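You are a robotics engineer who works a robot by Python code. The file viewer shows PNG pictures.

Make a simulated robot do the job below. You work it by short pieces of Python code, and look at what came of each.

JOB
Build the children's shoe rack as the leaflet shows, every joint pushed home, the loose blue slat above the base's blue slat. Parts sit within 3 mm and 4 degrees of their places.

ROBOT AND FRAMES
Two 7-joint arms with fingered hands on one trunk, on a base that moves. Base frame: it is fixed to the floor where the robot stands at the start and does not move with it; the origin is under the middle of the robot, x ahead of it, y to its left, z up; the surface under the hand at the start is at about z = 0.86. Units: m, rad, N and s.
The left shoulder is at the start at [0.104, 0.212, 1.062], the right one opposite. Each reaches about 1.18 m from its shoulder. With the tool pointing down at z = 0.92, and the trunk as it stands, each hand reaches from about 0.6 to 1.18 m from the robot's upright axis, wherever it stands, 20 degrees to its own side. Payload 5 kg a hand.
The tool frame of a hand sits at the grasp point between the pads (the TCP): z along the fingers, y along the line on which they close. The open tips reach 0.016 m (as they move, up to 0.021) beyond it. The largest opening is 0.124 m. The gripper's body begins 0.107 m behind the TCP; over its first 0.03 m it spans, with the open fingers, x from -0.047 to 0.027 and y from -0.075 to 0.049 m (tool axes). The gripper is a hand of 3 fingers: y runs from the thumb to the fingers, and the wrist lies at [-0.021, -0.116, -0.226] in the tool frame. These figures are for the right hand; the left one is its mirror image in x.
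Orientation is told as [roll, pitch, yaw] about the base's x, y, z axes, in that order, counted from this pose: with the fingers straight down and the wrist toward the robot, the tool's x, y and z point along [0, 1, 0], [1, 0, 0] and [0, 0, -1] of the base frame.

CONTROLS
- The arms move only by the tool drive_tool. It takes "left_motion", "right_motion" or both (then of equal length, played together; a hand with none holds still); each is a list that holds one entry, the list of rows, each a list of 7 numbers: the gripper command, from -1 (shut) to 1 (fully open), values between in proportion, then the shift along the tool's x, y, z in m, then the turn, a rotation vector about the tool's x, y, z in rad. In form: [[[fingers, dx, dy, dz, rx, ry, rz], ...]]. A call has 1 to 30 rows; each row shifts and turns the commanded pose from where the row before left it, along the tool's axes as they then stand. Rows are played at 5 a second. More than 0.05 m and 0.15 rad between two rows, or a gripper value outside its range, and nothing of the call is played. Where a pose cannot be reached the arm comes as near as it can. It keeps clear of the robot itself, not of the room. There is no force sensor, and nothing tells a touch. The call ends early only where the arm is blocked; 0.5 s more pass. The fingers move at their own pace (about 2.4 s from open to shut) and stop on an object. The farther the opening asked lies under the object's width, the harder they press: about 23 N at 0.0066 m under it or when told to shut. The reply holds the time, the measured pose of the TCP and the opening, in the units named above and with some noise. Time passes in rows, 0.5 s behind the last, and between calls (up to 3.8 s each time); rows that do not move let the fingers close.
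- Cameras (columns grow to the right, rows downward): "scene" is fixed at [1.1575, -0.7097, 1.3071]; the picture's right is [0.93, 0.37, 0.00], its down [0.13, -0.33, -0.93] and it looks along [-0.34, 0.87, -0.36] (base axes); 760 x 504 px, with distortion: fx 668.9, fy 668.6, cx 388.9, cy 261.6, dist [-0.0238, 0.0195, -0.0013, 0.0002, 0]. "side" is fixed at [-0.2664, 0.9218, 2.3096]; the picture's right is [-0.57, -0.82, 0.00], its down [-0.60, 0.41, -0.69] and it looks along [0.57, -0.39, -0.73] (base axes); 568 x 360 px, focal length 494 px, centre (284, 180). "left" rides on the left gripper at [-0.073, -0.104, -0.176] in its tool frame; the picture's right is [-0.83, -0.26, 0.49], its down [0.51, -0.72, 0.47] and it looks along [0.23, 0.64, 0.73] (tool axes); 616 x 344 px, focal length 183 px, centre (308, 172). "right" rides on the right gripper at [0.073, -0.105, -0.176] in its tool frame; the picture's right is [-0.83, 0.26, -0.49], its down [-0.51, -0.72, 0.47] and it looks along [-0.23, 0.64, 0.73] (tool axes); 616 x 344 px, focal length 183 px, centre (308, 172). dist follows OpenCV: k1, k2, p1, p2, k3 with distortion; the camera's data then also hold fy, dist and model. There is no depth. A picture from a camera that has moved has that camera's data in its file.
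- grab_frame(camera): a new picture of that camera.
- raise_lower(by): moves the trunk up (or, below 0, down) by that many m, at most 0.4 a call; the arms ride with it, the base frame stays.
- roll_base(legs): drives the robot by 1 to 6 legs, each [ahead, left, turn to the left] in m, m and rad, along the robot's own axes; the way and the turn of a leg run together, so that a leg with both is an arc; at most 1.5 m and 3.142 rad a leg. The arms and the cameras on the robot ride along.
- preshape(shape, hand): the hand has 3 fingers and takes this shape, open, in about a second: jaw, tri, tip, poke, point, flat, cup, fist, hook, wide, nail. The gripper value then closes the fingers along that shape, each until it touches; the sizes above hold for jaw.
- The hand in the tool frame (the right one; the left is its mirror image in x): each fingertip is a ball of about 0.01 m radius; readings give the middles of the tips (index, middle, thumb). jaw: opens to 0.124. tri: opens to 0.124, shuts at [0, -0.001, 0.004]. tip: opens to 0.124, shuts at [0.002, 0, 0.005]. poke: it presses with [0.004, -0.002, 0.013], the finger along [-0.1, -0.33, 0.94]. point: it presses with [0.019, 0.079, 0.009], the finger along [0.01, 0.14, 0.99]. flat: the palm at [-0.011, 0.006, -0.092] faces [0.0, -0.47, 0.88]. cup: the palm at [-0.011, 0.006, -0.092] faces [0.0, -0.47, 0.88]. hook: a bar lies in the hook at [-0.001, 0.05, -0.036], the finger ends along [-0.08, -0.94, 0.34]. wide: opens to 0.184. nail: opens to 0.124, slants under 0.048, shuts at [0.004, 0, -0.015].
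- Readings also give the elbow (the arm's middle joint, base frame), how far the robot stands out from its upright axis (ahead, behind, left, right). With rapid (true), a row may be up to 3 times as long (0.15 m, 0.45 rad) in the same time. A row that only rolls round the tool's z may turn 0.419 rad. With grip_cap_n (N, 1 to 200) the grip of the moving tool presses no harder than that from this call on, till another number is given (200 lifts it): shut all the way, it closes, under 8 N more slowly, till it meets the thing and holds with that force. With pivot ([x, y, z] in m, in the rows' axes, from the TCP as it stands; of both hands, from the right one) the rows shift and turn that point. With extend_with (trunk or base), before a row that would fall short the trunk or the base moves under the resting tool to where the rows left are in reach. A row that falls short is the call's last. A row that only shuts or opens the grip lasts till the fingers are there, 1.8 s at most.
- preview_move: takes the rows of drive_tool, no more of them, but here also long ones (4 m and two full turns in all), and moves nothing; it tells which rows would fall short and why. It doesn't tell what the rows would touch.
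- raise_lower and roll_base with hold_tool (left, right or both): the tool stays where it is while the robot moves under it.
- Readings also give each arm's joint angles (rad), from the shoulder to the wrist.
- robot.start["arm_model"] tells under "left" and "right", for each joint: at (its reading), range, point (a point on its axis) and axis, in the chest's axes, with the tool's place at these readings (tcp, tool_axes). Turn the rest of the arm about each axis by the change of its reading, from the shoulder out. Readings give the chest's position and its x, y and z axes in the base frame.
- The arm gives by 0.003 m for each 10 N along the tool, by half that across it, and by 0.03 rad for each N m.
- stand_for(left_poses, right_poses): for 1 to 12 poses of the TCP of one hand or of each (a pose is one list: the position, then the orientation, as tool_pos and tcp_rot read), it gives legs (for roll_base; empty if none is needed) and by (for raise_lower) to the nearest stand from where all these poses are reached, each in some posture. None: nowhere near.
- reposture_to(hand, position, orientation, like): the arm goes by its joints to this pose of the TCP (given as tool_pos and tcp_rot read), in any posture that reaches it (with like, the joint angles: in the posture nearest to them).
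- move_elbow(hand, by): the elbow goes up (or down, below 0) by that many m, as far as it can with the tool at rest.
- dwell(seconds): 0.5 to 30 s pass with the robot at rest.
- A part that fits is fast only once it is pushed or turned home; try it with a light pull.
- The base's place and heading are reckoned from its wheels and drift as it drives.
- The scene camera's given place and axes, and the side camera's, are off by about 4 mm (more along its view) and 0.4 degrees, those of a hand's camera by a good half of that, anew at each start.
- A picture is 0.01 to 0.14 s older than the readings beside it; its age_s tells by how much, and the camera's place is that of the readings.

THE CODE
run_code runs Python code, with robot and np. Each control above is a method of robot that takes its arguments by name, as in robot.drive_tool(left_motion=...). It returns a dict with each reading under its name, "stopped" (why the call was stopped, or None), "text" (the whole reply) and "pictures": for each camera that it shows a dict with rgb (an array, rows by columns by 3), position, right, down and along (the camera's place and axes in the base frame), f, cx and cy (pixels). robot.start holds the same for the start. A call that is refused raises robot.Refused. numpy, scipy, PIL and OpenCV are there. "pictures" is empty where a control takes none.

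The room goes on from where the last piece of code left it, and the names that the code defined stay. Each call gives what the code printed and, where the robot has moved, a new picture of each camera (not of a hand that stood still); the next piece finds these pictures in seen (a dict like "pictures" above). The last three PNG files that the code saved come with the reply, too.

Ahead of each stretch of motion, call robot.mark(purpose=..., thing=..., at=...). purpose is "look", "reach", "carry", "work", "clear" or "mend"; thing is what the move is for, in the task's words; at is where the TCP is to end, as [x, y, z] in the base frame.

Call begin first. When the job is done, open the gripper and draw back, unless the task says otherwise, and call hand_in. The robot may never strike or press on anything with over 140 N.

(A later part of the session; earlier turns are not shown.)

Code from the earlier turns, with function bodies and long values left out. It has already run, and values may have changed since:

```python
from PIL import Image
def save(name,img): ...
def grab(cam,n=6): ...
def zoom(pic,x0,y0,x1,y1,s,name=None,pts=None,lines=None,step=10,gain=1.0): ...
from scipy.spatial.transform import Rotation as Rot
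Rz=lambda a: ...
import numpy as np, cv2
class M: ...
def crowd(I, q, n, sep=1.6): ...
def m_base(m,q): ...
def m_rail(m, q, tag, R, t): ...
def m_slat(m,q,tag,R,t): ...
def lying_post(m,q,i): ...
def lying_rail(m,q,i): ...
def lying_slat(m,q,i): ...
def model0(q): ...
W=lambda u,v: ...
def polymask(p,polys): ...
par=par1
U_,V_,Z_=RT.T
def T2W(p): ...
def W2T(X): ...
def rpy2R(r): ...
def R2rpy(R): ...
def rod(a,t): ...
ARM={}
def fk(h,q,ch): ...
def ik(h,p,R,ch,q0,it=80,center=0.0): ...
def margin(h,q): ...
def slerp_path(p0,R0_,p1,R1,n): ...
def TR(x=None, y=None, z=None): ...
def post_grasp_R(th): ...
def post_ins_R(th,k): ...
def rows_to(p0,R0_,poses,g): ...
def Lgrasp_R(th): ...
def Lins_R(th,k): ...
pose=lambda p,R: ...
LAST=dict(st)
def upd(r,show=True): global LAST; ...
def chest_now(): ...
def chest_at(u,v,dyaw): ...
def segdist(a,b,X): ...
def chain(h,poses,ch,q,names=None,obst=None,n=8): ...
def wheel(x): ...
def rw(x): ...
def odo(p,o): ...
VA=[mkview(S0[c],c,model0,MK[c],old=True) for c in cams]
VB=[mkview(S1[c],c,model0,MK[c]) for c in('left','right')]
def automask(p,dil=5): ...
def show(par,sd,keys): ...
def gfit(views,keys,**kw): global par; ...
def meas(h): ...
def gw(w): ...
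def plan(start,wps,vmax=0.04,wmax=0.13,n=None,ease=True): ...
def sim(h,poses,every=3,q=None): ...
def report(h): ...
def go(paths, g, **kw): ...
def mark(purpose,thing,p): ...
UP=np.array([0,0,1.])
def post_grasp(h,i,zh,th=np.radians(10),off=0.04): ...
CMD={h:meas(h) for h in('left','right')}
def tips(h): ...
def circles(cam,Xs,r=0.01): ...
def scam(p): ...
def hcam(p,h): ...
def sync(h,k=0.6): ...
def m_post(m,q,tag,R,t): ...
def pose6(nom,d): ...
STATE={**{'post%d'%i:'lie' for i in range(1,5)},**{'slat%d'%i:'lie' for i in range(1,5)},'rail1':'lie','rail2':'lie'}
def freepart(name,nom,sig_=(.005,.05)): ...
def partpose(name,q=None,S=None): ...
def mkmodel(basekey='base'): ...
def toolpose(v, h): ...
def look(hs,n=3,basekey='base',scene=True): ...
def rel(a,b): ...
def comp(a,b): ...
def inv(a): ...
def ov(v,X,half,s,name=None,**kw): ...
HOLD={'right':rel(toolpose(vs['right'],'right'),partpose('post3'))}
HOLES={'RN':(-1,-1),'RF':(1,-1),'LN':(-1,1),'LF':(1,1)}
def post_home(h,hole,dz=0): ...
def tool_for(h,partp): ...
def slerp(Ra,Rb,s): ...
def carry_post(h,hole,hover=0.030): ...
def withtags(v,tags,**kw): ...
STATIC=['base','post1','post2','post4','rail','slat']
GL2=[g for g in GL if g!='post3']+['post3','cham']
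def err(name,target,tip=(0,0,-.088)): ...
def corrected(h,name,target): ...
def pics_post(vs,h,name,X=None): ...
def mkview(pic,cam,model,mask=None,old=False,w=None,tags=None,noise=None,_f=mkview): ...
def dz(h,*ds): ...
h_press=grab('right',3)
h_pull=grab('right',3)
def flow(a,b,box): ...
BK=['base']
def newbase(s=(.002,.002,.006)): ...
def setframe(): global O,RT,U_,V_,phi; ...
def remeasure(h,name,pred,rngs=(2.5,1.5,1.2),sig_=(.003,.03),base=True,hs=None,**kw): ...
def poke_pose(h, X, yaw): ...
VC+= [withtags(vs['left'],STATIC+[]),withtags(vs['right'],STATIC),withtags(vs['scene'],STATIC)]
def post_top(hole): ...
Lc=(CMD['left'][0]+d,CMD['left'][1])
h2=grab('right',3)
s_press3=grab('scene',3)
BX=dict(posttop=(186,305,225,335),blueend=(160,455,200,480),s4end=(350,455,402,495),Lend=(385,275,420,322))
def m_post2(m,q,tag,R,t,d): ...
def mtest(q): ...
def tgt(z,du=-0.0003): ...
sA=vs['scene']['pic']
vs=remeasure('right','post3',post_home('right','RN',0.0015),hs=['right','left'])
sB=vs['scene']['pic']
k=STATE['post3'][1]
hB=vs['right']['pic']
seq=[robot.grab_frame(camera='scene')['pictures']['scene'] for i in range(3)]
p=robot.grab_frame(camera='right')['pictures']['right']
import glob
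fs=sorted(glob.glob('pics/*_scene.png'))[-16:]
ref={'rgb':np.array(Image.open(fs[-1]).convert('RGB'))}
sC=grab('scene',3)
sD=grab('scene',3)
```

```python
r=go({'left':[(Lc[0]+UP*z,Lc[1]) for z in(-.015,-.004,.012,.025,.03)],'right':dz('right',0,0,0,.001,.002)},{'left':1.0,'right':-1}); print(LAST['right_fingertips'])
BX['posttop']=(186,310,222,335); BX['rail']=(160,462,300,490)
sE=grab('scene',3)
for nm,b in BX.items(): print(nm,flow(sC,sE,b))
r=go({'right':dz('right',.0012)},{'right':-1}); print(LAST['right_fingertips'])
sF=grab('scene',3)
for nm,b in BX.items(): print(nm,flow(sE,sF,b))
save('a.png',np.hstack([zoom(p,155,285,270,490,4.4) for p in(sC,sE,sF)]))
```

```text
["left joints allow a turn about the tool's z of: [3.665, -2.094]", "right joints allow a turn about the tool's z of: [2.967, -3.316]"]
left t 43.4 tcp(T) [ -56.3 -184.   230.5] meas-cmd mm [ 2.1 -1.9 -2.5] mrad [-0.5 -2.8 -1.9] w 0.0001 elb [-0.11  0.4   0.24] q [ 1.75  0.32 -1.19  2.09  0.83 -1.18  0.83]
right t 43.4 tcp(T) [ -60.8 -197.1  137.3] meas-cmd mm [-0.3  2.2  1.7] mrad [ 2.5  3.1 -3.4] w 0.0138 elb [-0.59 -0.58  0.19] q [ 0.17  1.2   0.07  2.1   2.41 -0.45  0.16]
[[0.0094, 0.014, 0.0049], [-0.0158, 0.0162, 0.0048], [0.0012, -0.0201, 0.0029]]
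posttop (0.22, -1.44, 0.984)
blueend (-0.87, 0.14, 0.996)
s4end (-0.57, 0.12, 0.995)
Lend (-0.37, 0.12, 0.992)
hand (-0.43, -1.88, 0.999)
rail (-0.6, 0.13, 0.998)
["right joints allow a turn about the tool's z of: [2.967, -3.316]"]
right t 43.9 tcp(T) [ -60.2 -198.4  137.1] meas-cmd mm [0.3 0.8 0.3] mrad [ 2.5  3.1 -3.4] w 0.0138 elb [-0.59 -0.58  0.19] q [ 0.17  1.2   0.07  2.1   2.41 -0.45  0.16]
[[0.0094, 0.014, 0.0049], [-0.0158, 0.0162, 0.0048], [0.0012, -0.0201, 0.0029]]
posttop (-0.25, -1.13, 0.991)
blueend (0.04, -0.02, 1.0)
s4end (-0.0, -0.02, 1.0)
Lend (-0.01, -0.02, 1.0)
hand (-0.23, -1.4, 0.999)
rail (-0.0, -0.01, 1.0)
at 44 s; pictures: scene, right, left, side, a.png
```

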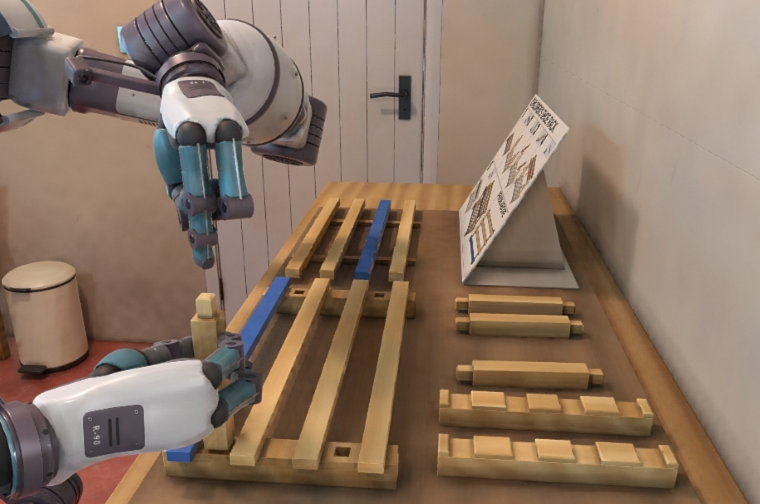

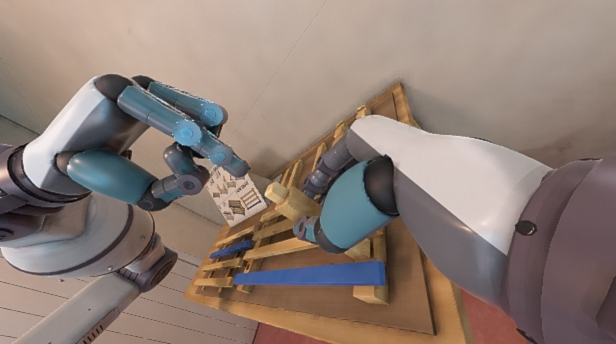

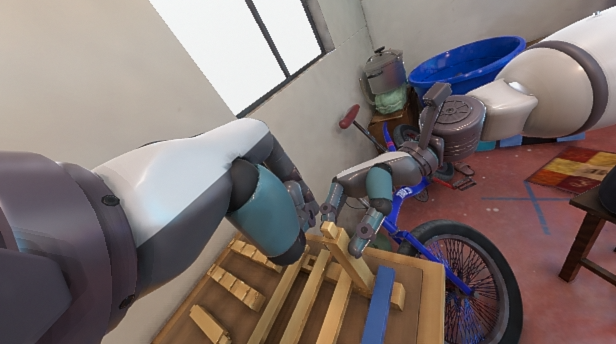

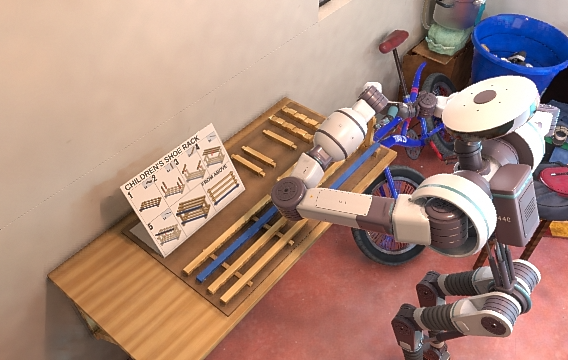

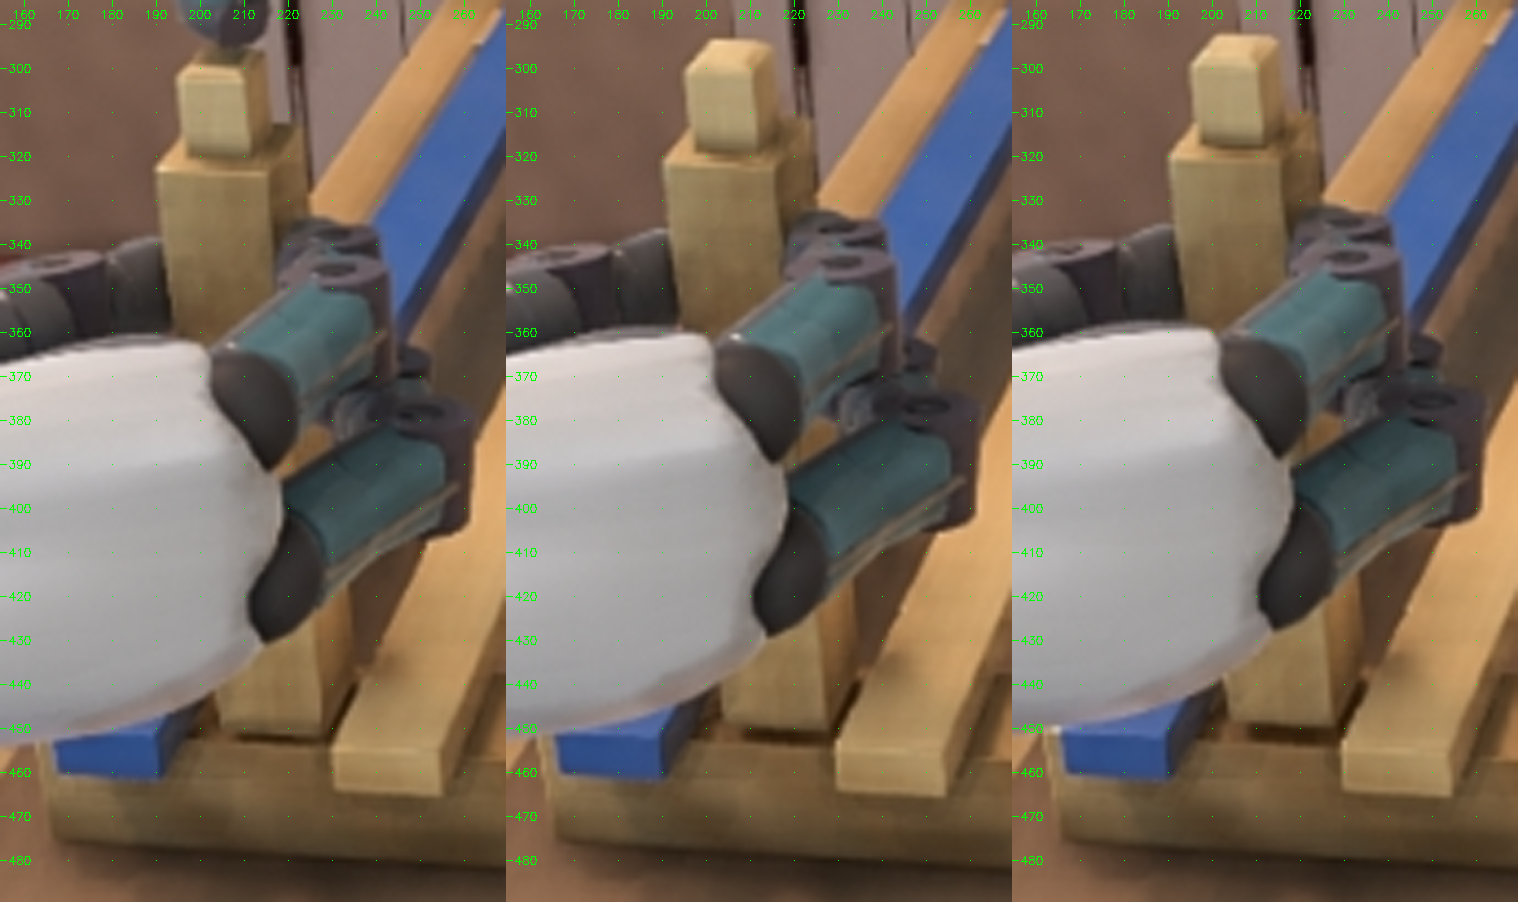

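```python
def ik(h,p,R,ch,q0,it=80,center=0.0):
    a=ARM[h]; q=np.array(q0,float); lo,hi=a['rng'].T
    for k in range(it):
        t,Rc,P,A=fk(h,q,ch); e=np.r_[p-t,0.3*Rot.from_matrix(R@Rc.T).as_rotvec()]
        if np.linalg.norm(e)<2e-4 and k>=2: break
        J=np.vstack([np.cross(A,t-P).T,0.3*A.T]); n=np.linalg.norm(e); e=e*min(1,0.1/max(n,1e-9)); act=np.ones(7)
        for _ in range(3):
            Ja=J*act; Ji=Ja.T@np.linalg.inv(Ja@Ja.T+1e-4*np.eye(6)); dq=Ji@e
            if k<2:
                g=np.maximum(0,0.47-(q-lo))-np.maximum(0,0.47-(hi-q)); dq+=act*((np.eye(7)-Ji@Ja)@(g*0.25))
            bad=((q+dq<lo)|(q+dq>hi))&(act>0)&((q<=lo+1e-6)|(q>=hi-1e-6))
            if not bad.any(): break
            act[bad]=0
        q=np.clip(q+dq,lo,hi)
    t,Rc,P,A=fk(h,q,ch); e=np.r_[p-t,0.3*Rot.from_matrix(R@Rc.T).as_rotvec()]
    return q,np.linalg.norm(e),P
def elbow_up(h,q,by):
    ch=chest_now(); p,R,P,A=fk(h,q,ch); z1=P[3][2]+by; q=q.copy()
    for i in range(200):
        t,Rc,P,A=fk(h,q,ch); J=np.vstack([np.cross(A,t-P).T,0.3*A.T]); n=np.linalg.svd(J)[2][-1]
        dzq=np.r_[np.cross(A[:3],P[3]-P[:3])[:,2],np.zeros(4)]@n
        if abs(z1-P[3][2])<0.003: break
        q=q+n*0.02*np.sign(dzq*(z1-P[3][2]))
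    return ik(h,p,R,ch,q)[0]
def arm_spheres(h,q):
    p,R,P,A=fk(h,q,chest_now()); S=[]
    for t in np.linspace(.3,.9,5): S.append((P[1]+t*(P[3]-P[1]),.065,'upper'))
    for s_ in(-1,1): S.append((P[3]+s_*0.025*A[3],.068,'elbow'))
    for t,r_ in[(.15,.06),(.28,.06),(.42,.062),(.55,.082),(.68,.082),(.85,.055),(1,.065)]: S.append((P[3]+t*(P[5]-P[3]),r_,'fore'))
    sx=1 if h=='right' else -1
    for c,r_,nm in[((-.021,-.116,-.226),.05,'wrist'),((-.015,-.075,-.17),.045,'hand'),((-.01,-.03,-.125),.04,'hand'),((-.008,.01,-.095),.033,'hand'),((.073,-.105,-.176),.03,'cam')]:
        S.append((p+R@(np.array(c)*[sx,1,1]),r_,nm))
    return S
OBST={'table':([-.167,-.27,-.04],[.45,1.02,0]),'base':([-.115,-.22,0],[.115,.22,.042]),'slats':([-.125,.285,0],[.11,.735,.027]),'wall':([.455,-1,-1],[1,2,2]),
 'leaf1':([.187,.309,0],[.38,.73,.09]),'leaf2':([.235,.309,.09],[.38,.73,.18]),'leaf3':([.285,.309,.18],[.38,.73,.265]),'RN':([-.073,-.202,0],[-.049,-.178,.19])}
def clear(S):
    best=(9,'')
    for c,r_,nm in S:
        c=W2T(c)
        for k,(lo,hi) in OBST.items():
            d=np.linalg.norm(c-np.clip(c,lo,hi))-r_
            if d<best[0]: best=(d,nm+'/'+k)
    return best
def sim(h,poses,every=3,q=None):
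    q=np.array(LAST[h+'_joint angles']) if q is None else q; ch=chest_now(); worst=(9,'',0); em=0
    for i,(p,R) in enumerate(poses):
        q0=q; q,e,P=ik(h,p,R,ch,q); c=clear(arm_spheres(h,q)); em=max(em,e)
        if c[0]<worst[0]: worst=c+(i,)
        if every and (i%every==every-1 or i==len(poses)-1):
            print(i,'tcp',W2T(p).round(3),'e%.3f'%e,'q',q.round(2),'m%.2f'%margin(h,q).min(),'dq%.2f'%np.abs(q-q0).max(),'elb',W2T(P[3]).round(2),'clr %.3f %s'%c)
    print(h,len(poses),'rows; worst clearance %.3f %s row %d'%worst,'max err %.4f'%em)
    return q
pS_,RS_=CMD['right']; seatR=(pS_-UP*0.0045,RS_)
pg,Rg=post_grasp('right',4,0.06)
back=(seatR[0]-RS_[:,2]*0.05+UP*0.005,RS_)
def retreat_to(start,back,pg,Rg,via):
    return plan(start,[back,(via,slerp(start[1],Rg,0.5)),(pg+UP*0.06,Rg),(pg,Rg)],vmax=0.04,wmax=0.13)
psR=retreat_to(seatR,back,pg,Rg,T2W([.07,-.2,.27]))
for by in(0,0.1):
    q=elbow_up('right',np.array(LAST['right_joint angles']),by) if by else None
    q=sim('right',psR+[post_grasp('right',4,0.0195)],3,q)
```

```text
2 tcp [-0.05  -0.245  0.176] e0.000 q [ 0.18  1.21  0.19  2.02  2.44 -0.63  0.13] m0.43 dq0.10 elb [-0.59 -0.59  0.2 ] clr 0.105 hand/RN
5 tcp [-0.004 -0.231  0.23 ] e0.000 q [ 0.78  1.21 -0.2   1.87  2.33 -0.87  0.02] m0.53 dq0.20 elb [-0.49 -0.58  0.21] clr 0.122 hand/RN
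8 tcp [ 0.044 -0.212  0.263] e0.000 q [ 1.2   1.04 -0.4   1.71  2.14 -1.18 -0.11] m0.72 dq0.12 elb [-0.38 -0.55  0.2 ] clr 0.167 hand/RN
11 tcp [ 0.096 -0.178  0.265] e0.000 q [ 1.45  0.86 -0.53  1.56  1.97 -1.4  -0.35] m0.61 dq0.09 elb [-0.29 -0.49  0.21] clr 0.184 fore/RN
14 tcp [ 0.152 -0.108  0.234] e0.000 q [ 1.6   0.68 -0.67  1.44  1.78 -1.48 -0.62] m0.52 dq0.09 elb [-0.21 -0.43  0.22] clr 0.123 fore/RN
17 tcp [ 0.207 -0.025  0.176] e0.000 q [ 1.67  0.5  -0.82  1.33  1.58 -1.47 -0.9 ] m0.53 dq0.09 elb [-0.16 -0.35  0.23] clr 0.067 fore/RN
20 tcp [0.225 0.003 0.076] e0.000 q [ 1.6   0.45 -0.89  1.28  1.49 -1.38 -1.05] m0.63 dq0.03 elb [-0.16 -0.33  0.19] clr 0.012 fore/RN
22 tcp [0.225 0.003 0.019] e0.000 q [ 1.54  0.44 -0.9   1.25  1.47 -1.32 -1.1 ] m0.68 dq0.04 elb [-0.17 -0.32  0.17] clr -0.011 fore/RN
right 23 rows; worst clearance -0.011 fore/RN row 22 max err 0.0001
2 tcp [-0.05  -0.245  0.176] e0.000 q [ 0.12  1.31  0.17  2.02  2.63 -0.57 -0.03] m0.23 dq0.11 elb [-0.58 -0.6   0.24] clr 0.104 hand/RN
5 tcp [-0.004 -0.231  0.23 ] e0.000 q [ 0.82  1.26 -0.27  1.87  2.39 -0.84 -0.02] m0.47 dq0.20 elb [-0.49 -0.59  0.23] clr 0.122 hand/RN
8 tcp [ 0.044 -0.212  0.263] e0.000 q [ 1.22  1.06 -0.44  1.71  2.17 -1.16 -0.13] m0.69 dq0.11 elb [-0.38 -0.55  0.21] clr 0.167 hand/RN
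11 tcp [ 0.096 -0.178  0.265] e0.000 q [ 1.47  0.88 -0.56  1.56  1.99 -1.38 -0.36] m0.63 dq0.08 elb [-0.29 -0.5   0.21] clr 0.188 fore/RN
14 tcp [ 0.152 -0.108  0.234] e0.000 q [ 1.61  0.69 -0.7   1.44  1.8  -1.46 -0.62] m0.54 dq0.09 elb [-0.21 -0.43  0.23] clr 0.126 fore/RN
17 tcp [ 0.207 -0.025  0.176] e0.000 q [ 1.69  0.51 -0.85  1.33  1.6  -1.46 -0.9 ] m0.55 dq0.09 elb [-0.16 -0.36  0.23] clr 0.071 fore/RN
20 tcp [0.225 0.003 0.076] e0.000 q [ 1.61  0.46 -0.91  1.28  1.5  -1.36 -1.04] m0.64 dq0.03 elb [-0.16 -0.33  0.2 ] clr 0.014 fore/RN
22 tcp [0.225 0.003 0.019] e0.000 q [ 1.56  0.45 -0.93  1.25  1.49 -1.31 -1.1 ] m0.70 dq0.04 elb [-0.17 -0.33  0.17] clr -0.009 fore/RN
right 23 rows; worst clearance -0.009 fore/RN row 22 max err 0.0002
at 44 s; pictures: none, as the robot has not moved
```

```python
OB0=dict(OBST)
def pbox(hole): su,sv=HOLES[hole]; return ([su*.061-.012,sv*.19-.012,0],[su*.061+.012,sv*.19+.012,.19])
def nominal_hold(h,i):
    t,R=partpose('post%d'%i); return rel(post_grasp(h,i,0.0195),(t,R))
def carry_from(h,start,hole,hold,hover=0.026):
    p0,Ra=start; p1,Rb=comp(post_home(h,hole,hover),inv(hold)); mid=(p0+p1)/2; mid[2]=p1[2]+0.035
    return plan(start,[(p0+UP*0.045,Ra),(mid,slerp(Ra,Rb,0.55)),(p1+UP*0.03+(p0-p1)*[.02,.02,0],Rb),(p1,Rb)],vmax=0.035,wmax=0.12)
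print('RIGHT with elbow raised at pre-grasp')
psR=plan(seatR,[back,(T2W([.07,-.2,.25]),slerp(RS_,Rg,0.5)),(pg+UP*0.04,Rg)])
q=sim('right',psR,0); q=elbow_up('right',q,0.14)
g4=post_grasp('right',4,0.0195); q=sim('right',[g4],1,q)
ps=carry_from('right',g4,'RF',nominal_hold('right',4)); q=sim('right',ps+[(ps[-1][0]-UP*.028,ps[-1][1])],4,q)
print('LEFT for post 4 -> RF')
pg,Rg=post_grasp('left',4,0.06); g4=post_grasp('left',4,0.0195)
q=sim('left',plan(CMD['left'],[(pg+UP*.1-U_*.03,Rg),g4]),4)
ps=carry_from('left',g4,'RF',nominal_hold('left',4)); q=sim('left',ps+[(ps[-1][0]-UP*.028,ps[-1][1])],4,q)
```

```text
RIGHT with elbow raised at pre-grasp
right 21 rows; worst clearance 0.019 fore/RN row 20 max err 0.0001
0 tcp [0.225 0.003 0.019] e0.000 q [ 1.9   0.55 -1.57  1.25  1.97 -0.97 -1.15] m0.90 dq0.09 elb [-0.15 -0.36  0.3 ] clr 0.046 fore/RN
right 1 rows; worst clearance 0.046 fore/RN row 0 max err 0.0000
3 tcp [ 0.214 -0.01   0.124] e0.000 q [ 1.99  0.61 -1.52  1.29  2.07 -1.05 -1.01] m0.79 dq0.07 elb [-0.16 -0.39  0.34] clr 0.101 fore/RN
7 tcp [ 0.181 -0.051  0.178] e0.000 q [ 1.95  0.77 -1.44  1.36  2.28 -1.02 -0.75] m0.58 dq0.07 elb [-0.21 -0.45  0.33] clr 0.127 fore/RN
11 tcp [ 0.146 -0.094  0.201] e0.000 q [ 1.85  0.95 -1.37  1.49  2.47 -0.87 -0.49] m0.39 dq0.06 elb [-0.27 -0.51  0.31] clr 0.141 fore/RN
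15 tcp [ 0.111 -0.137  0.2  ] e0.000 q [ 1.64  1.12 -1.24  1.66  2.62 -0.67 -0.26] m0.24 dq0.06 elb [-0.35 -0.56  0.28] clr 0.135 hand/RN
19 tcp [ 0.071 -0.186  0.197] e0.000 q [ 1.29  1.29 -0.99  1.85  2.78 -0.44 -0.05] m0.08 dq0.11 elb [-0.44 -0.59  0.27] clr 0.104 hand/RN
22 tcp [ 0.061 -0.198  0.138] e0.000 q [ 1.    1.24 -0.75  1.81  2.74 -0.46 -0.1 ] m0.12 dq0.09 elb [-0.46 -0.58  0.22] clr 0.094 hand/base
right 23 rows; worst clearance 0.053 fore/RN row 0 max err 0.0002
LEFT for post 4 -> RF
3 tcp [ 0.036 -0.104  0.227] e0.000 q [ 1.85  0.45 -1.2   1.88  1.26 -1.06  0.22] m0.63 dq0.20 elb [-0.12  0.46  0.29] clr 0.146 hand/RN
7 tcp [ 0.155 -0.014  0.192] e0.000 q [ 1.88  0.45 -1.21  1.52  1.58 -1.17 -0.52] m0.84 dq0.16 elb [-0.12  0.46  0.3 ] clr 0.183 elbow/slats
11 tcp [0.222 0.003 0.065] e0.000 q [ 1.77  0.38 -1.25  1.27  1.58 -1.1  -0.81] m0.78 dq0.04 elb [-0.12  0.42  0.25] clr 0.110 fore/leaf2
13 tcp [0.225 0.003 0.019] e0.000 q [ 1.73  0.37 -1.26  1.23  1.56 -1.06 -0.86] m0.77 dq0.02 elb [-0.12  0.42  0.23] clr 0.081 hand/table
left 14 rows; worst clearance 0.081 hand/table row 13 max err 0.0000
3 tcp [ 0.214 -0.009  0.123] e0.000 q [ 1.8   0.38 -1.2   1.28  1.64 -1.12 -0.68] m0.78 dq0.10 elb [-0.12  0.43  0.27] clr 0.128 fore/leaf2
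7 tcp [ 0.181 -0.047  0.178] e0.000 q [ 1.75  0.42 -1.11  1.39  1.72 -1.   -0.27] m0.82 dq0.11 elb [-0.13  0.45  0.25] clr 0.130 elbow/slats
11 tcp [ 0.146 -0.086  0.201] e0.000 q [ 1.66  0.48 -1.09  1.56  1.65 -0.75  0.23] m0.88 dq0.14 elb [-0.15  0.47  0.21] clr 0.098 elbow/slats
15 tcp [ 0.111 -0.126  0.2  ] e0.000 q [ 1.55  0.51 -1.12  1.75  1.22 -0.49  1.01] m0.76 dq0.24 elb [-0.17  0.48  0.17] clr 0.064 elbow/slats
19 tcp [ 0.071 -0.172  0.197] e0.000 q [ 1.18  0.31 -0.85  1.92  0.53 -0.67  1.69] m0.60 dq0.15 elb [-0.24  0.4   0.03] clr 0.009 fore/base
22 tcp [ 0.061 -0.183  0.138] e0.000 q [ 1.09  0.29 -0.87  1.88  0.45 -0.59  1.69] m0.63 dq0.05 elb [-0.28  0.39 -0.01] clr -0.025 fore/base
left 23 rows; worst clearance -0.025 fore/base row 22 max err 0.0001
at 44 s; pictures: none, as the robot has not moved
```

```python
mark('work','post',seatR[0])
r=go({'right':dz('right',-.003,-.005,-.005)},{'right':-1})
mark('clear','post',back[0])
r=go({'right':dz('right',0)},{'right':gw(.06)})
print(LAST['right_fingertips'])
pg,Rg=post_grasp('right',4,0.14)
mark('reach','post',post_grasp('right',4,0.0195)[0])
psR=plan(CMD['right'],[back,(T2W([.07,-.2,.235]),slerp(RS_,Rg,0.5)),(pg,Rg)])
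WL=(T2W([.16,.24,.2]),post_grasp('left',2,0.1)[1])
psL=plan(CMD['left'],[WL],n=len(psR))
sim('right',psR,0); sim('left',psL,0)
print('hand gap',min(np.linalg.norm(a[0]-b[0]) for a,b in zip(psR,psL)))
r=go({'right':psR,'left':psL},{'right':[gw(.06)]*5+[gw(.046)],'left':1.0})
vs=remeasure('right','post3',post_home('right','RN'),hs=['right','left']); err('post3',post_home('right','RN'))
save('a.png',ov(vs['scene'],partpose('post3')[0],(70,110),4))
```

```text
["right joints allow a turn about the tool's z of: [2.967, -3.316]"]
right t 44.6 tcp(T) [ -61.8 -196.6  135.9] meas-cmd mm [-1.3  2.7  4.1] mrad [ 2.4 -0.9 -0.4] w 0.0146 elb [-0.6  -0.58  0.19] q [ 0.17  1.19  0.06  2.1   2.41 -0.46  0.16]
["right joints allow a turn about the tool's z of: [2.967, -3.316]"]
right t 46.4 tcp(T) [ -61.6 -197.6  133.5] meas-cmd mm [-1.1  1.7  1.7] mrad [ 2.5  2.1 -2.4] w 0.0571 elb [-0.59 -0.58  0.19] q [ 0.17  1.19  0.06  2.1   2.41 -0.45  0.16]
[[0.0083, 0.0392, 0.0047], [-0.0147, 0.0395, 0.0055], [0.0001, -0.0403, 0.004]]
right 20 rows; worst clearance 0.035 fore/RN row 19 max err 0.0000
left 20 rows; worst clearance 0.105 hand/RN row 0 max err 0.0000
hand gap 0.10568480171977976
["left joints allow a turn about the tool's z of: [2.269, -3.491]", "right joints allow a turn about the tool's z of: [2.443, -2.094]"]
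right t 51.1 tcp(T) [224.7   4.3 140.2] meas-cmd mm [-0.3  0.9  0.2] mrad [ 1.8  7.6 -5.4] w 0.0458 elb [-0.15 -0.32  0.22] q [ 1.66  0.43 -0.85  1.28  1.49 -1.46 -0.99]
left t 51.1 tcp(T) [160.6 238.7 197.5] meas-cmd mm [ 0.6 -1.3 -2.5] mrad [1.  0.6 0.2] w 0.0001 elb [-0.21  0.6   0.3 ] q [ 1.81  0.79 -1.08  1.55  1.76 -1.33 -0.89]
views [(843, 0.25), (595, 0.21), (1452, 0.22)]
  moved vs pred [-1.   0.3  0.1  3.9  0.4  0. ] sd [ 0.4  0.9  0.9 17.   6.6 14.4]
  base moved [-0.5 -0.4  0. ] total [0.2 0.  3.3]
  hold [ 295.3 -185.6   -8.3] noise [ 0.7  0.2 -0.4 -0.8 -2.3 -2.1]
post3 tip-home mm [-0.48  0.81  0.15] centre [-0.44  0.47  0.15] rot deg [0.22 0.02 0.  ]
at 51 s; pictures: scene, right, left, side, a.png
```

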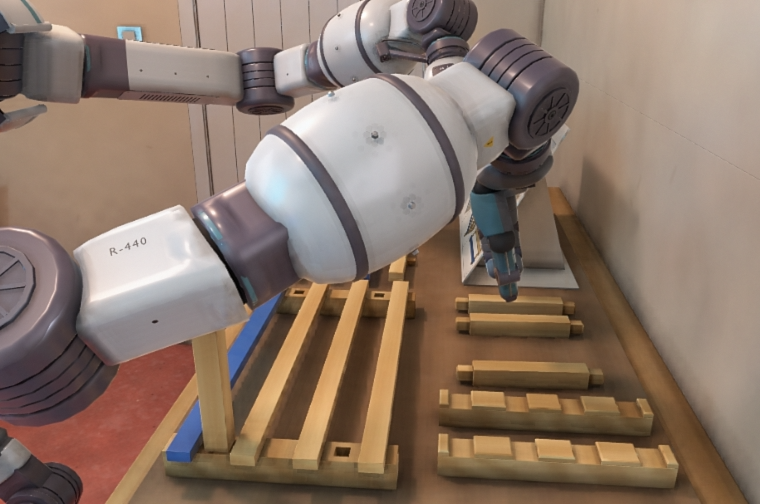

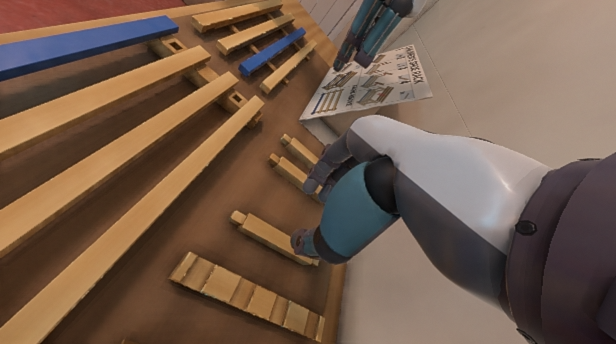

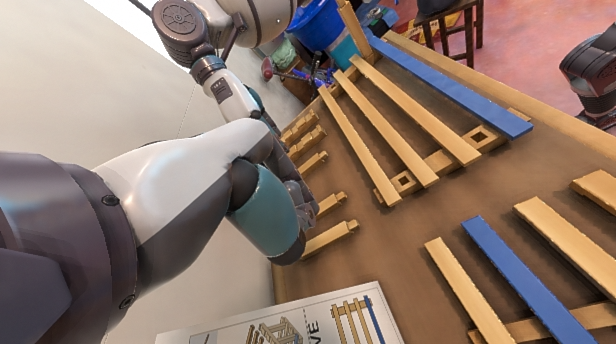

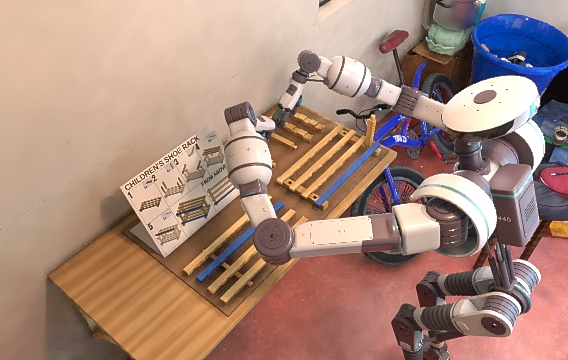

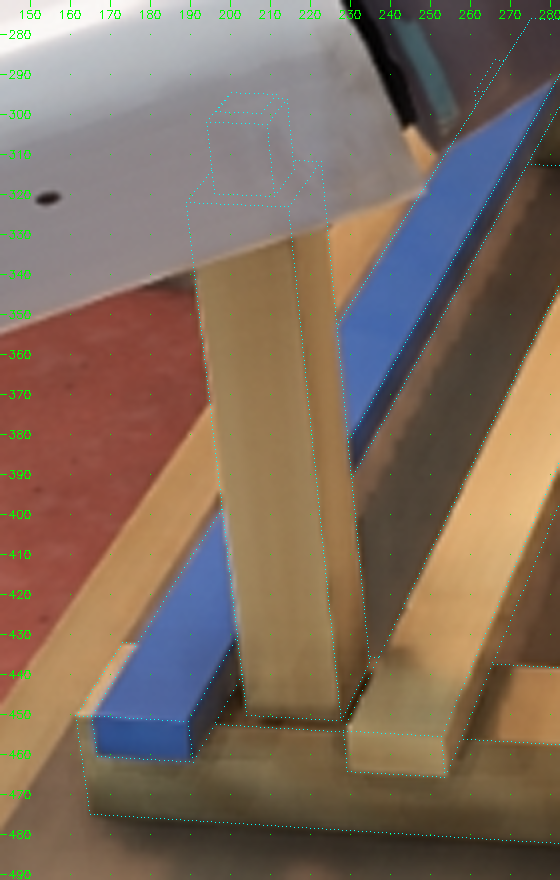

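```python
VC+=[withtags(vs['left'],STATIC),withtags(vs['right'],STATIC),withtags(vs['scene'],STATIC)]; BKfit=['b18',BK[-1]]
sd=gfit(VA+VB+VC,GL2+BKfit,rngs=(1.5,1.2)); show(par,sd,['base',BK[-1],'zt','c_right','c_left','c_scene','post4','post2','post1']); setframe()
print([(par[v['nk']]*1000).round(1).tolist() for v in VC if 'nk' in v])
r=upd(robot.move_elbow(hand='right',by=0.15),False); report('right')
sync('right',0.4)
pg,Rg=post_grasp('right',4,0.0195)
ps=plan(CMD['right'],[(pg+UP*0.03,Rg),(pg,Rg)],vmax=0.025)
sim('right',ps,2)
```

```text
views [(1874, 0.22), (391, 0.13), (1134, 0.2), (804, 0.14), (1107, 0.19), (710, 0.18), (565, 0.26), (376, 0.17), (448, 0.18), (332, 0.19), (478, 0.2), (1734, 0.23), (574, 0.19), (845, 0.22), (1368, 0.22)]
base [ 0.809  -0.0562  0.2864] +- [0.0005 0.0005 0.0012]
b36 [ 0.8092 -0.0562  0.2895] +- [0.0005 0.0005 0.0013]
zt 0.8698630411079259 +- [0.0007]
c_right [-0.0005  0.0017  0.002   0.0036  0.0001  0.0031] +- [0.0006 0.0005 0.0008 0.001  0.0013 0.0013]
c_left [-0.0003  0.001  -0.0019  0.0065  0.0014 -0.0011] +- [0.0007 0.0008 0.0008 0.0014 0.0014 0.0014]
c_scene [ 0.0017  0.     -0.0019 -0.0019  0.0063 -0.0026] +- [0.0018 0.0008 0.0017 0.0004 0.0015 0.0007]
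post4 [1.0621 0.0242 0.3208] +- [0.0006 0.0007 0.0018]
post2 [1.0235 0.1553 0.3162] +- [0.0006 0.0007 0.003 ]
post1 [1.0045 0.2197 0.2843] +- [0.0006 0.0007 0.0031]
[[-1.1, -0.0, -0.0, -0.7, -0.5, -0.7], [-0.4, 0.5, -0.4, -0.3, -0.2, 1.1], [-0.2, 0.3, 0.4, -0.5, -0.6, -0.9], [0.2, 0.1, 0.5, -1.1, 1.5, -1.2], [-0.5, 0.7, -0.8, -0.4, -0.7, 1.3], [0.4, 0.1, -0.2, -0.1, -2.1, -1.4]]
right t 52.9 tcp(T) [225.5   5.8 140.8] meas-cmd mm [-0.6  2.1  0.9] mrad [ 1.8  7.6 -5.4] w 0.0458 elb [-0.15 -0.37  0.36] q [ 2.05  0.56 -1.56  1.28  2.02 -1.07 -1.07]
1 tcp [0.226 0.004 0.113] e0.000 q [ 2.02  0.57 -1.57  1.28  2.01 -1.04 -1.09] m0.85 dq0.02 elb [-0.15 -0.37  0.35] clr 0.103 fore/RN
3 tcp [0.225 0.004 0.069] e0.000 q [ 1.96  0.56 -1.58  1.27  2.   -1.   -1.12] m0.86 dq0.03 elb [-0.15 -0.37  0.33] clr 0.075 fore/RN
5 tcp [0.225 0.004 0.028] e0.000 q [ 1.92  0.55 -1.59  1.25  1.99 -0.97 -1.16] m0.87 dq0.02 elb [-0.15 -0.36  0.31] clr 0.052 fore/RN
6 tcp [0.225 0.004 0.019] e0.000 q [ 1.91  0.55 -1.59  1.24  1.99 -0.96 -1.16] m0.88 dq0.01 elb [-0.15 -0.36  0.31] clr 0.048 fore/RN
right 7 rows; worst clearance 0.048 fore/RN row 6 max err 0.0000
at 53 s; pictures: scene, side
```

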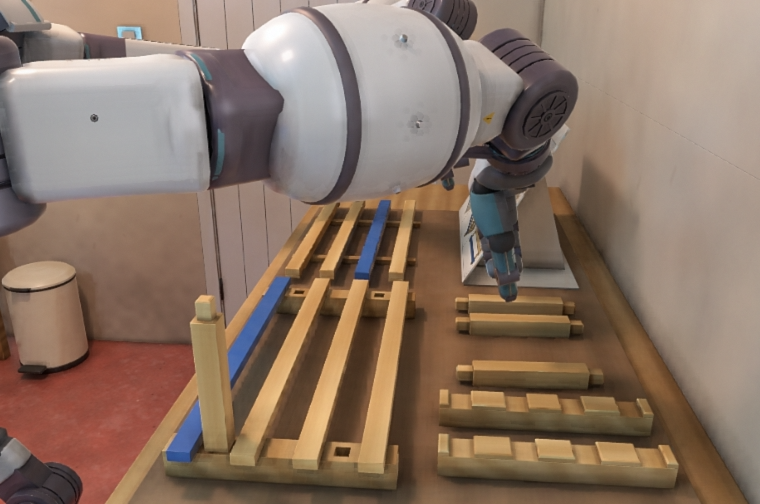

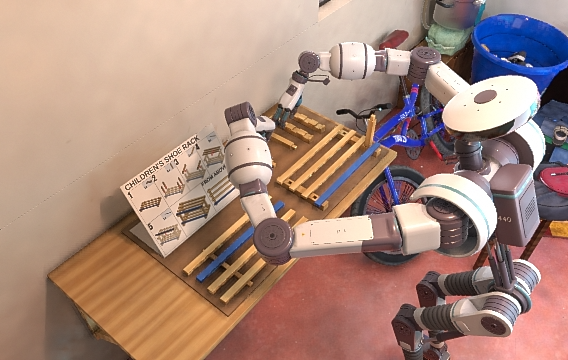

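```python
n=len(ps)
r=go({'right':ps+[ps[-1]]},{'right':[gw(.046)]*n+[-1]}); print(LAST['right_fingertips'])
assert 0.012<LAST['right_gripper_width']<0.025
p0,R0p=partpose('post4')
vs=remeasure('right','post4',(p0-V_*0.002,Rz(-0.015)@R0p),rngs=(4,3,2,1.5,1.2),base=False); print(HOLD['right'][1])
save('b.png',np.hstack([ov(vs['right'],partpose('post4')[0]-U_*.02,65,5.5,gain=1.3),ov(vs['scene'],partpose('post4')[0],(75,65),5.5)]))
ps=carry_from('right',CMD['right'],'RF',HOLD['right'],hover=0.027); sim('right',ps,0)
def lowest(h,ps,pt=(0,0,-.09)): return [round(float(W2T(comp(comp(a,HOLD[h]),(np.array(pt),np.eye(3)))[0])[2]),3) for a in ps]
print(lowest('right',ps))
```

```text
["right joints allow a turn about the tool's z of: [0.524, -2.094]"]
right t 56.6 tcp(T) [225.    4.   18.4] meas-cmd mm [-0.3  0.4 -1.1] mrad [ 1.1 -3.4 -4.6] w 0.0194 elb [-0.15 -0.36  0.3 ] q [ 1.9   0.55 -1.58  1.25  1.98 -0.96 -1.16]
[[0.0092, 0.016, 0.0051], [-0.0147, 0.0171, 0.0053], [0.0001, -0.022, 0.0037]]
views [(497, 0.24), (1261, 0.22)]
  moved vs pred [-0.3  0.5  0.  10.4  3.2 34.6] sd [ 0.3  0.4  0.3 12.9  3.3  3.9]
  hold [-38.1  -1.7  14.1] noise [ 0.3 -0.5 -0.3 -1.4  0.2 -0. ]
[[-0.1806  0.0228  0.9833]
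 [-0.0104  0.9996 -0.0251]
 [-0.9835 -0.0148 -0.1802]]
right 23 rows; worst clearance 0.054 fore/RN row 0 max err 0.0001
[0.025, 0.052, 0.082, 0.101, 0.111, 0.116, 0.118, 0.119, 0.118, 0.116, 0.112, 0.108, 0.101, 0.094, 0.088, 0.083, 0.078, 0.074, 0.072, 0.07, 0.068, 0.05, 0.037]
at 57 s; pictures: scene, right, side, b.png
```

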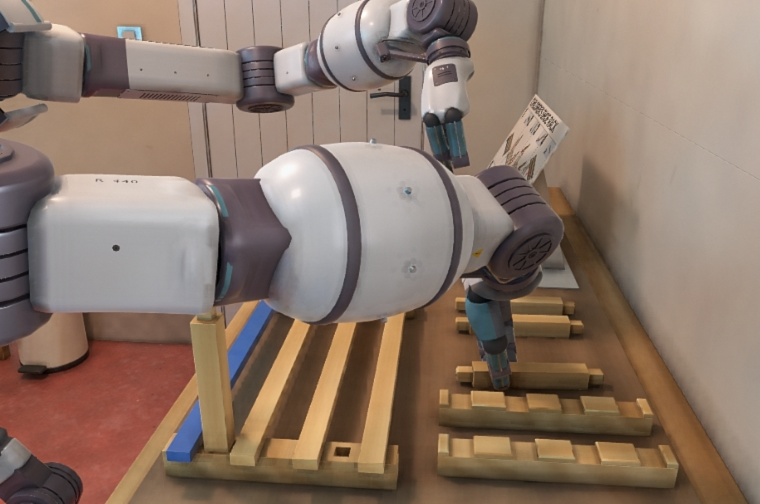

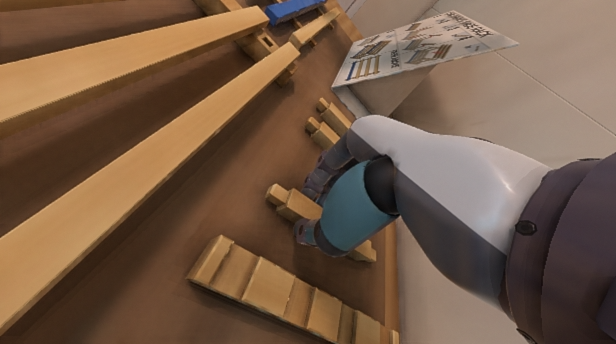

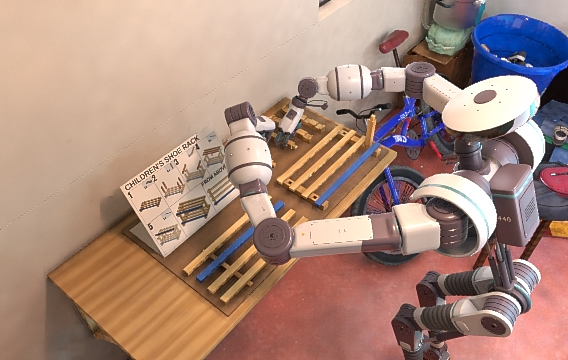

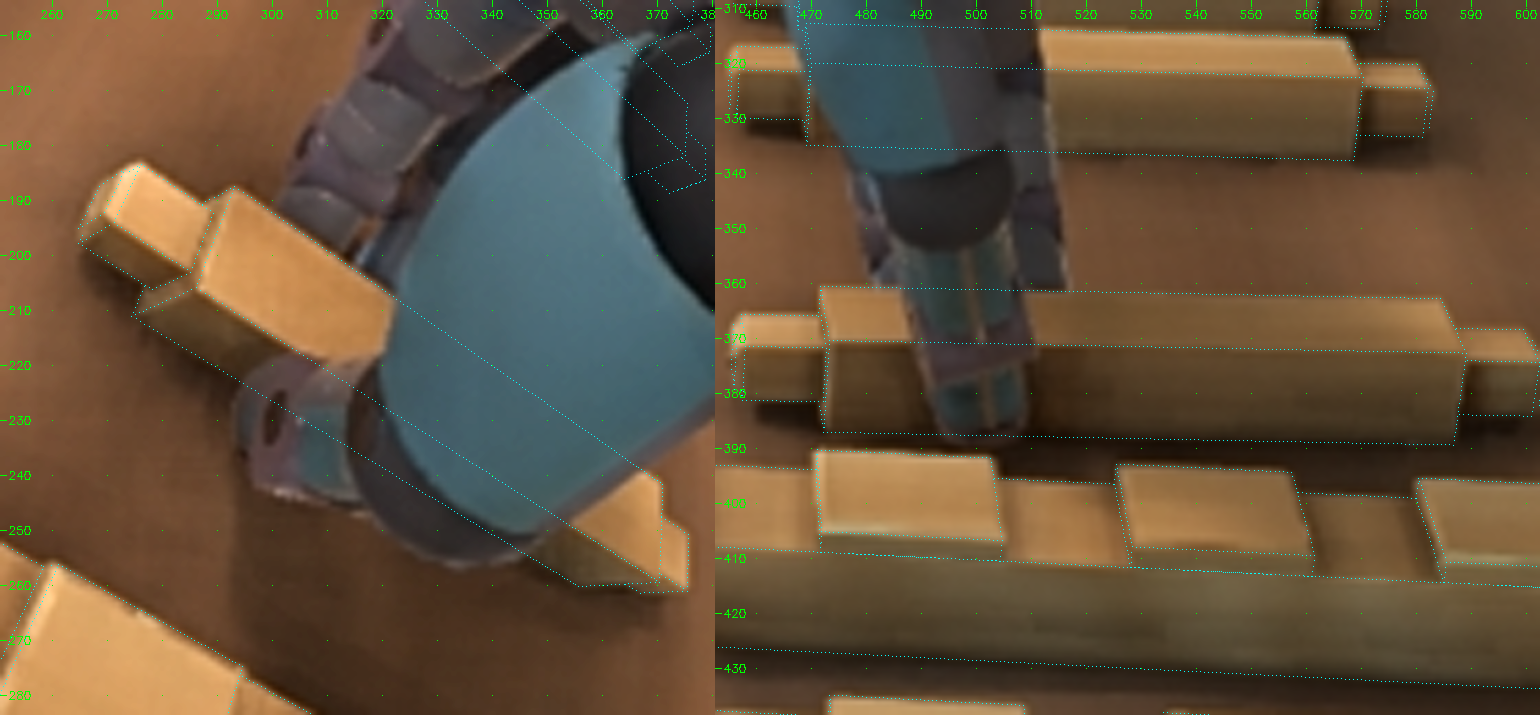

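```python
mark('carry','post',tool_for('right',post_home('right','RF'))[0])
ps=ps[:-1]+[(ps[-1][0]+UP*0.003,ps[-1][1]),ps[-1]]
r=go({'right':ps},{'right':-1}); print(LAST['right_fingertips'])
vs=remeasure('right','post4',comp(meas('right'),HOLD['right']),rngs=(4,3,2.5,2,1.5,1.2),hs=['right','left'],sig_=(.005,.04)); err('post4',post_home('right','RF'))
pics_post(vs,'right','post4')
save('b.png',np.hstack([ov(vs['right'],partpose('post4')[0]-UP*.02,(70,60),6.66666,gain=1.2)[:800],ov(vs['scene'],partpose('post4')[0],(60,100),4)]))
```

```text
["right joints allow a turn about the tool's z of: [2.967, -2.967]"]
right t 61.8 tcp(T) [  63.7 -197.   167.3] meas-cmd mm [-0.2  0.1  0.9] mrad [-0.5 -2.1 -0.9] w 0.0184 elb [-0.46 -0.58  0.22] q [ 0.99  1.23 -0.66  1.83  2.57 -0.5   0.11]
[[0.0085, 0.0157, 0.0059], [-0.0147, 0.0171, 0.0053], [0.0001, -0.022, 0.0037]]
views [(501, 0.22), (611, 0.21), (1441, 0.2)]
  moved vs pred [ 1.   0.4  2.7  3.  11.6 15. ] sd [ 0.1  0.5  0.3  3.1  1.9 10.1]
  base moved [ 0.  -0.1 -0.2] total [ 0.2 -0.1  2.8]
  hold [-36.   -1.5  12.8] noise [-1.2 -0.2  1.2  0.5  0.5 -1.2]
post4 tip-home mm [ 0.08  0.79 30.52] centre [ 0.91  0.57 30.51] rot deg [0.15 0.54 0.83]
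at 62 s; pictures: scene, right, side, a.png, b.png
```

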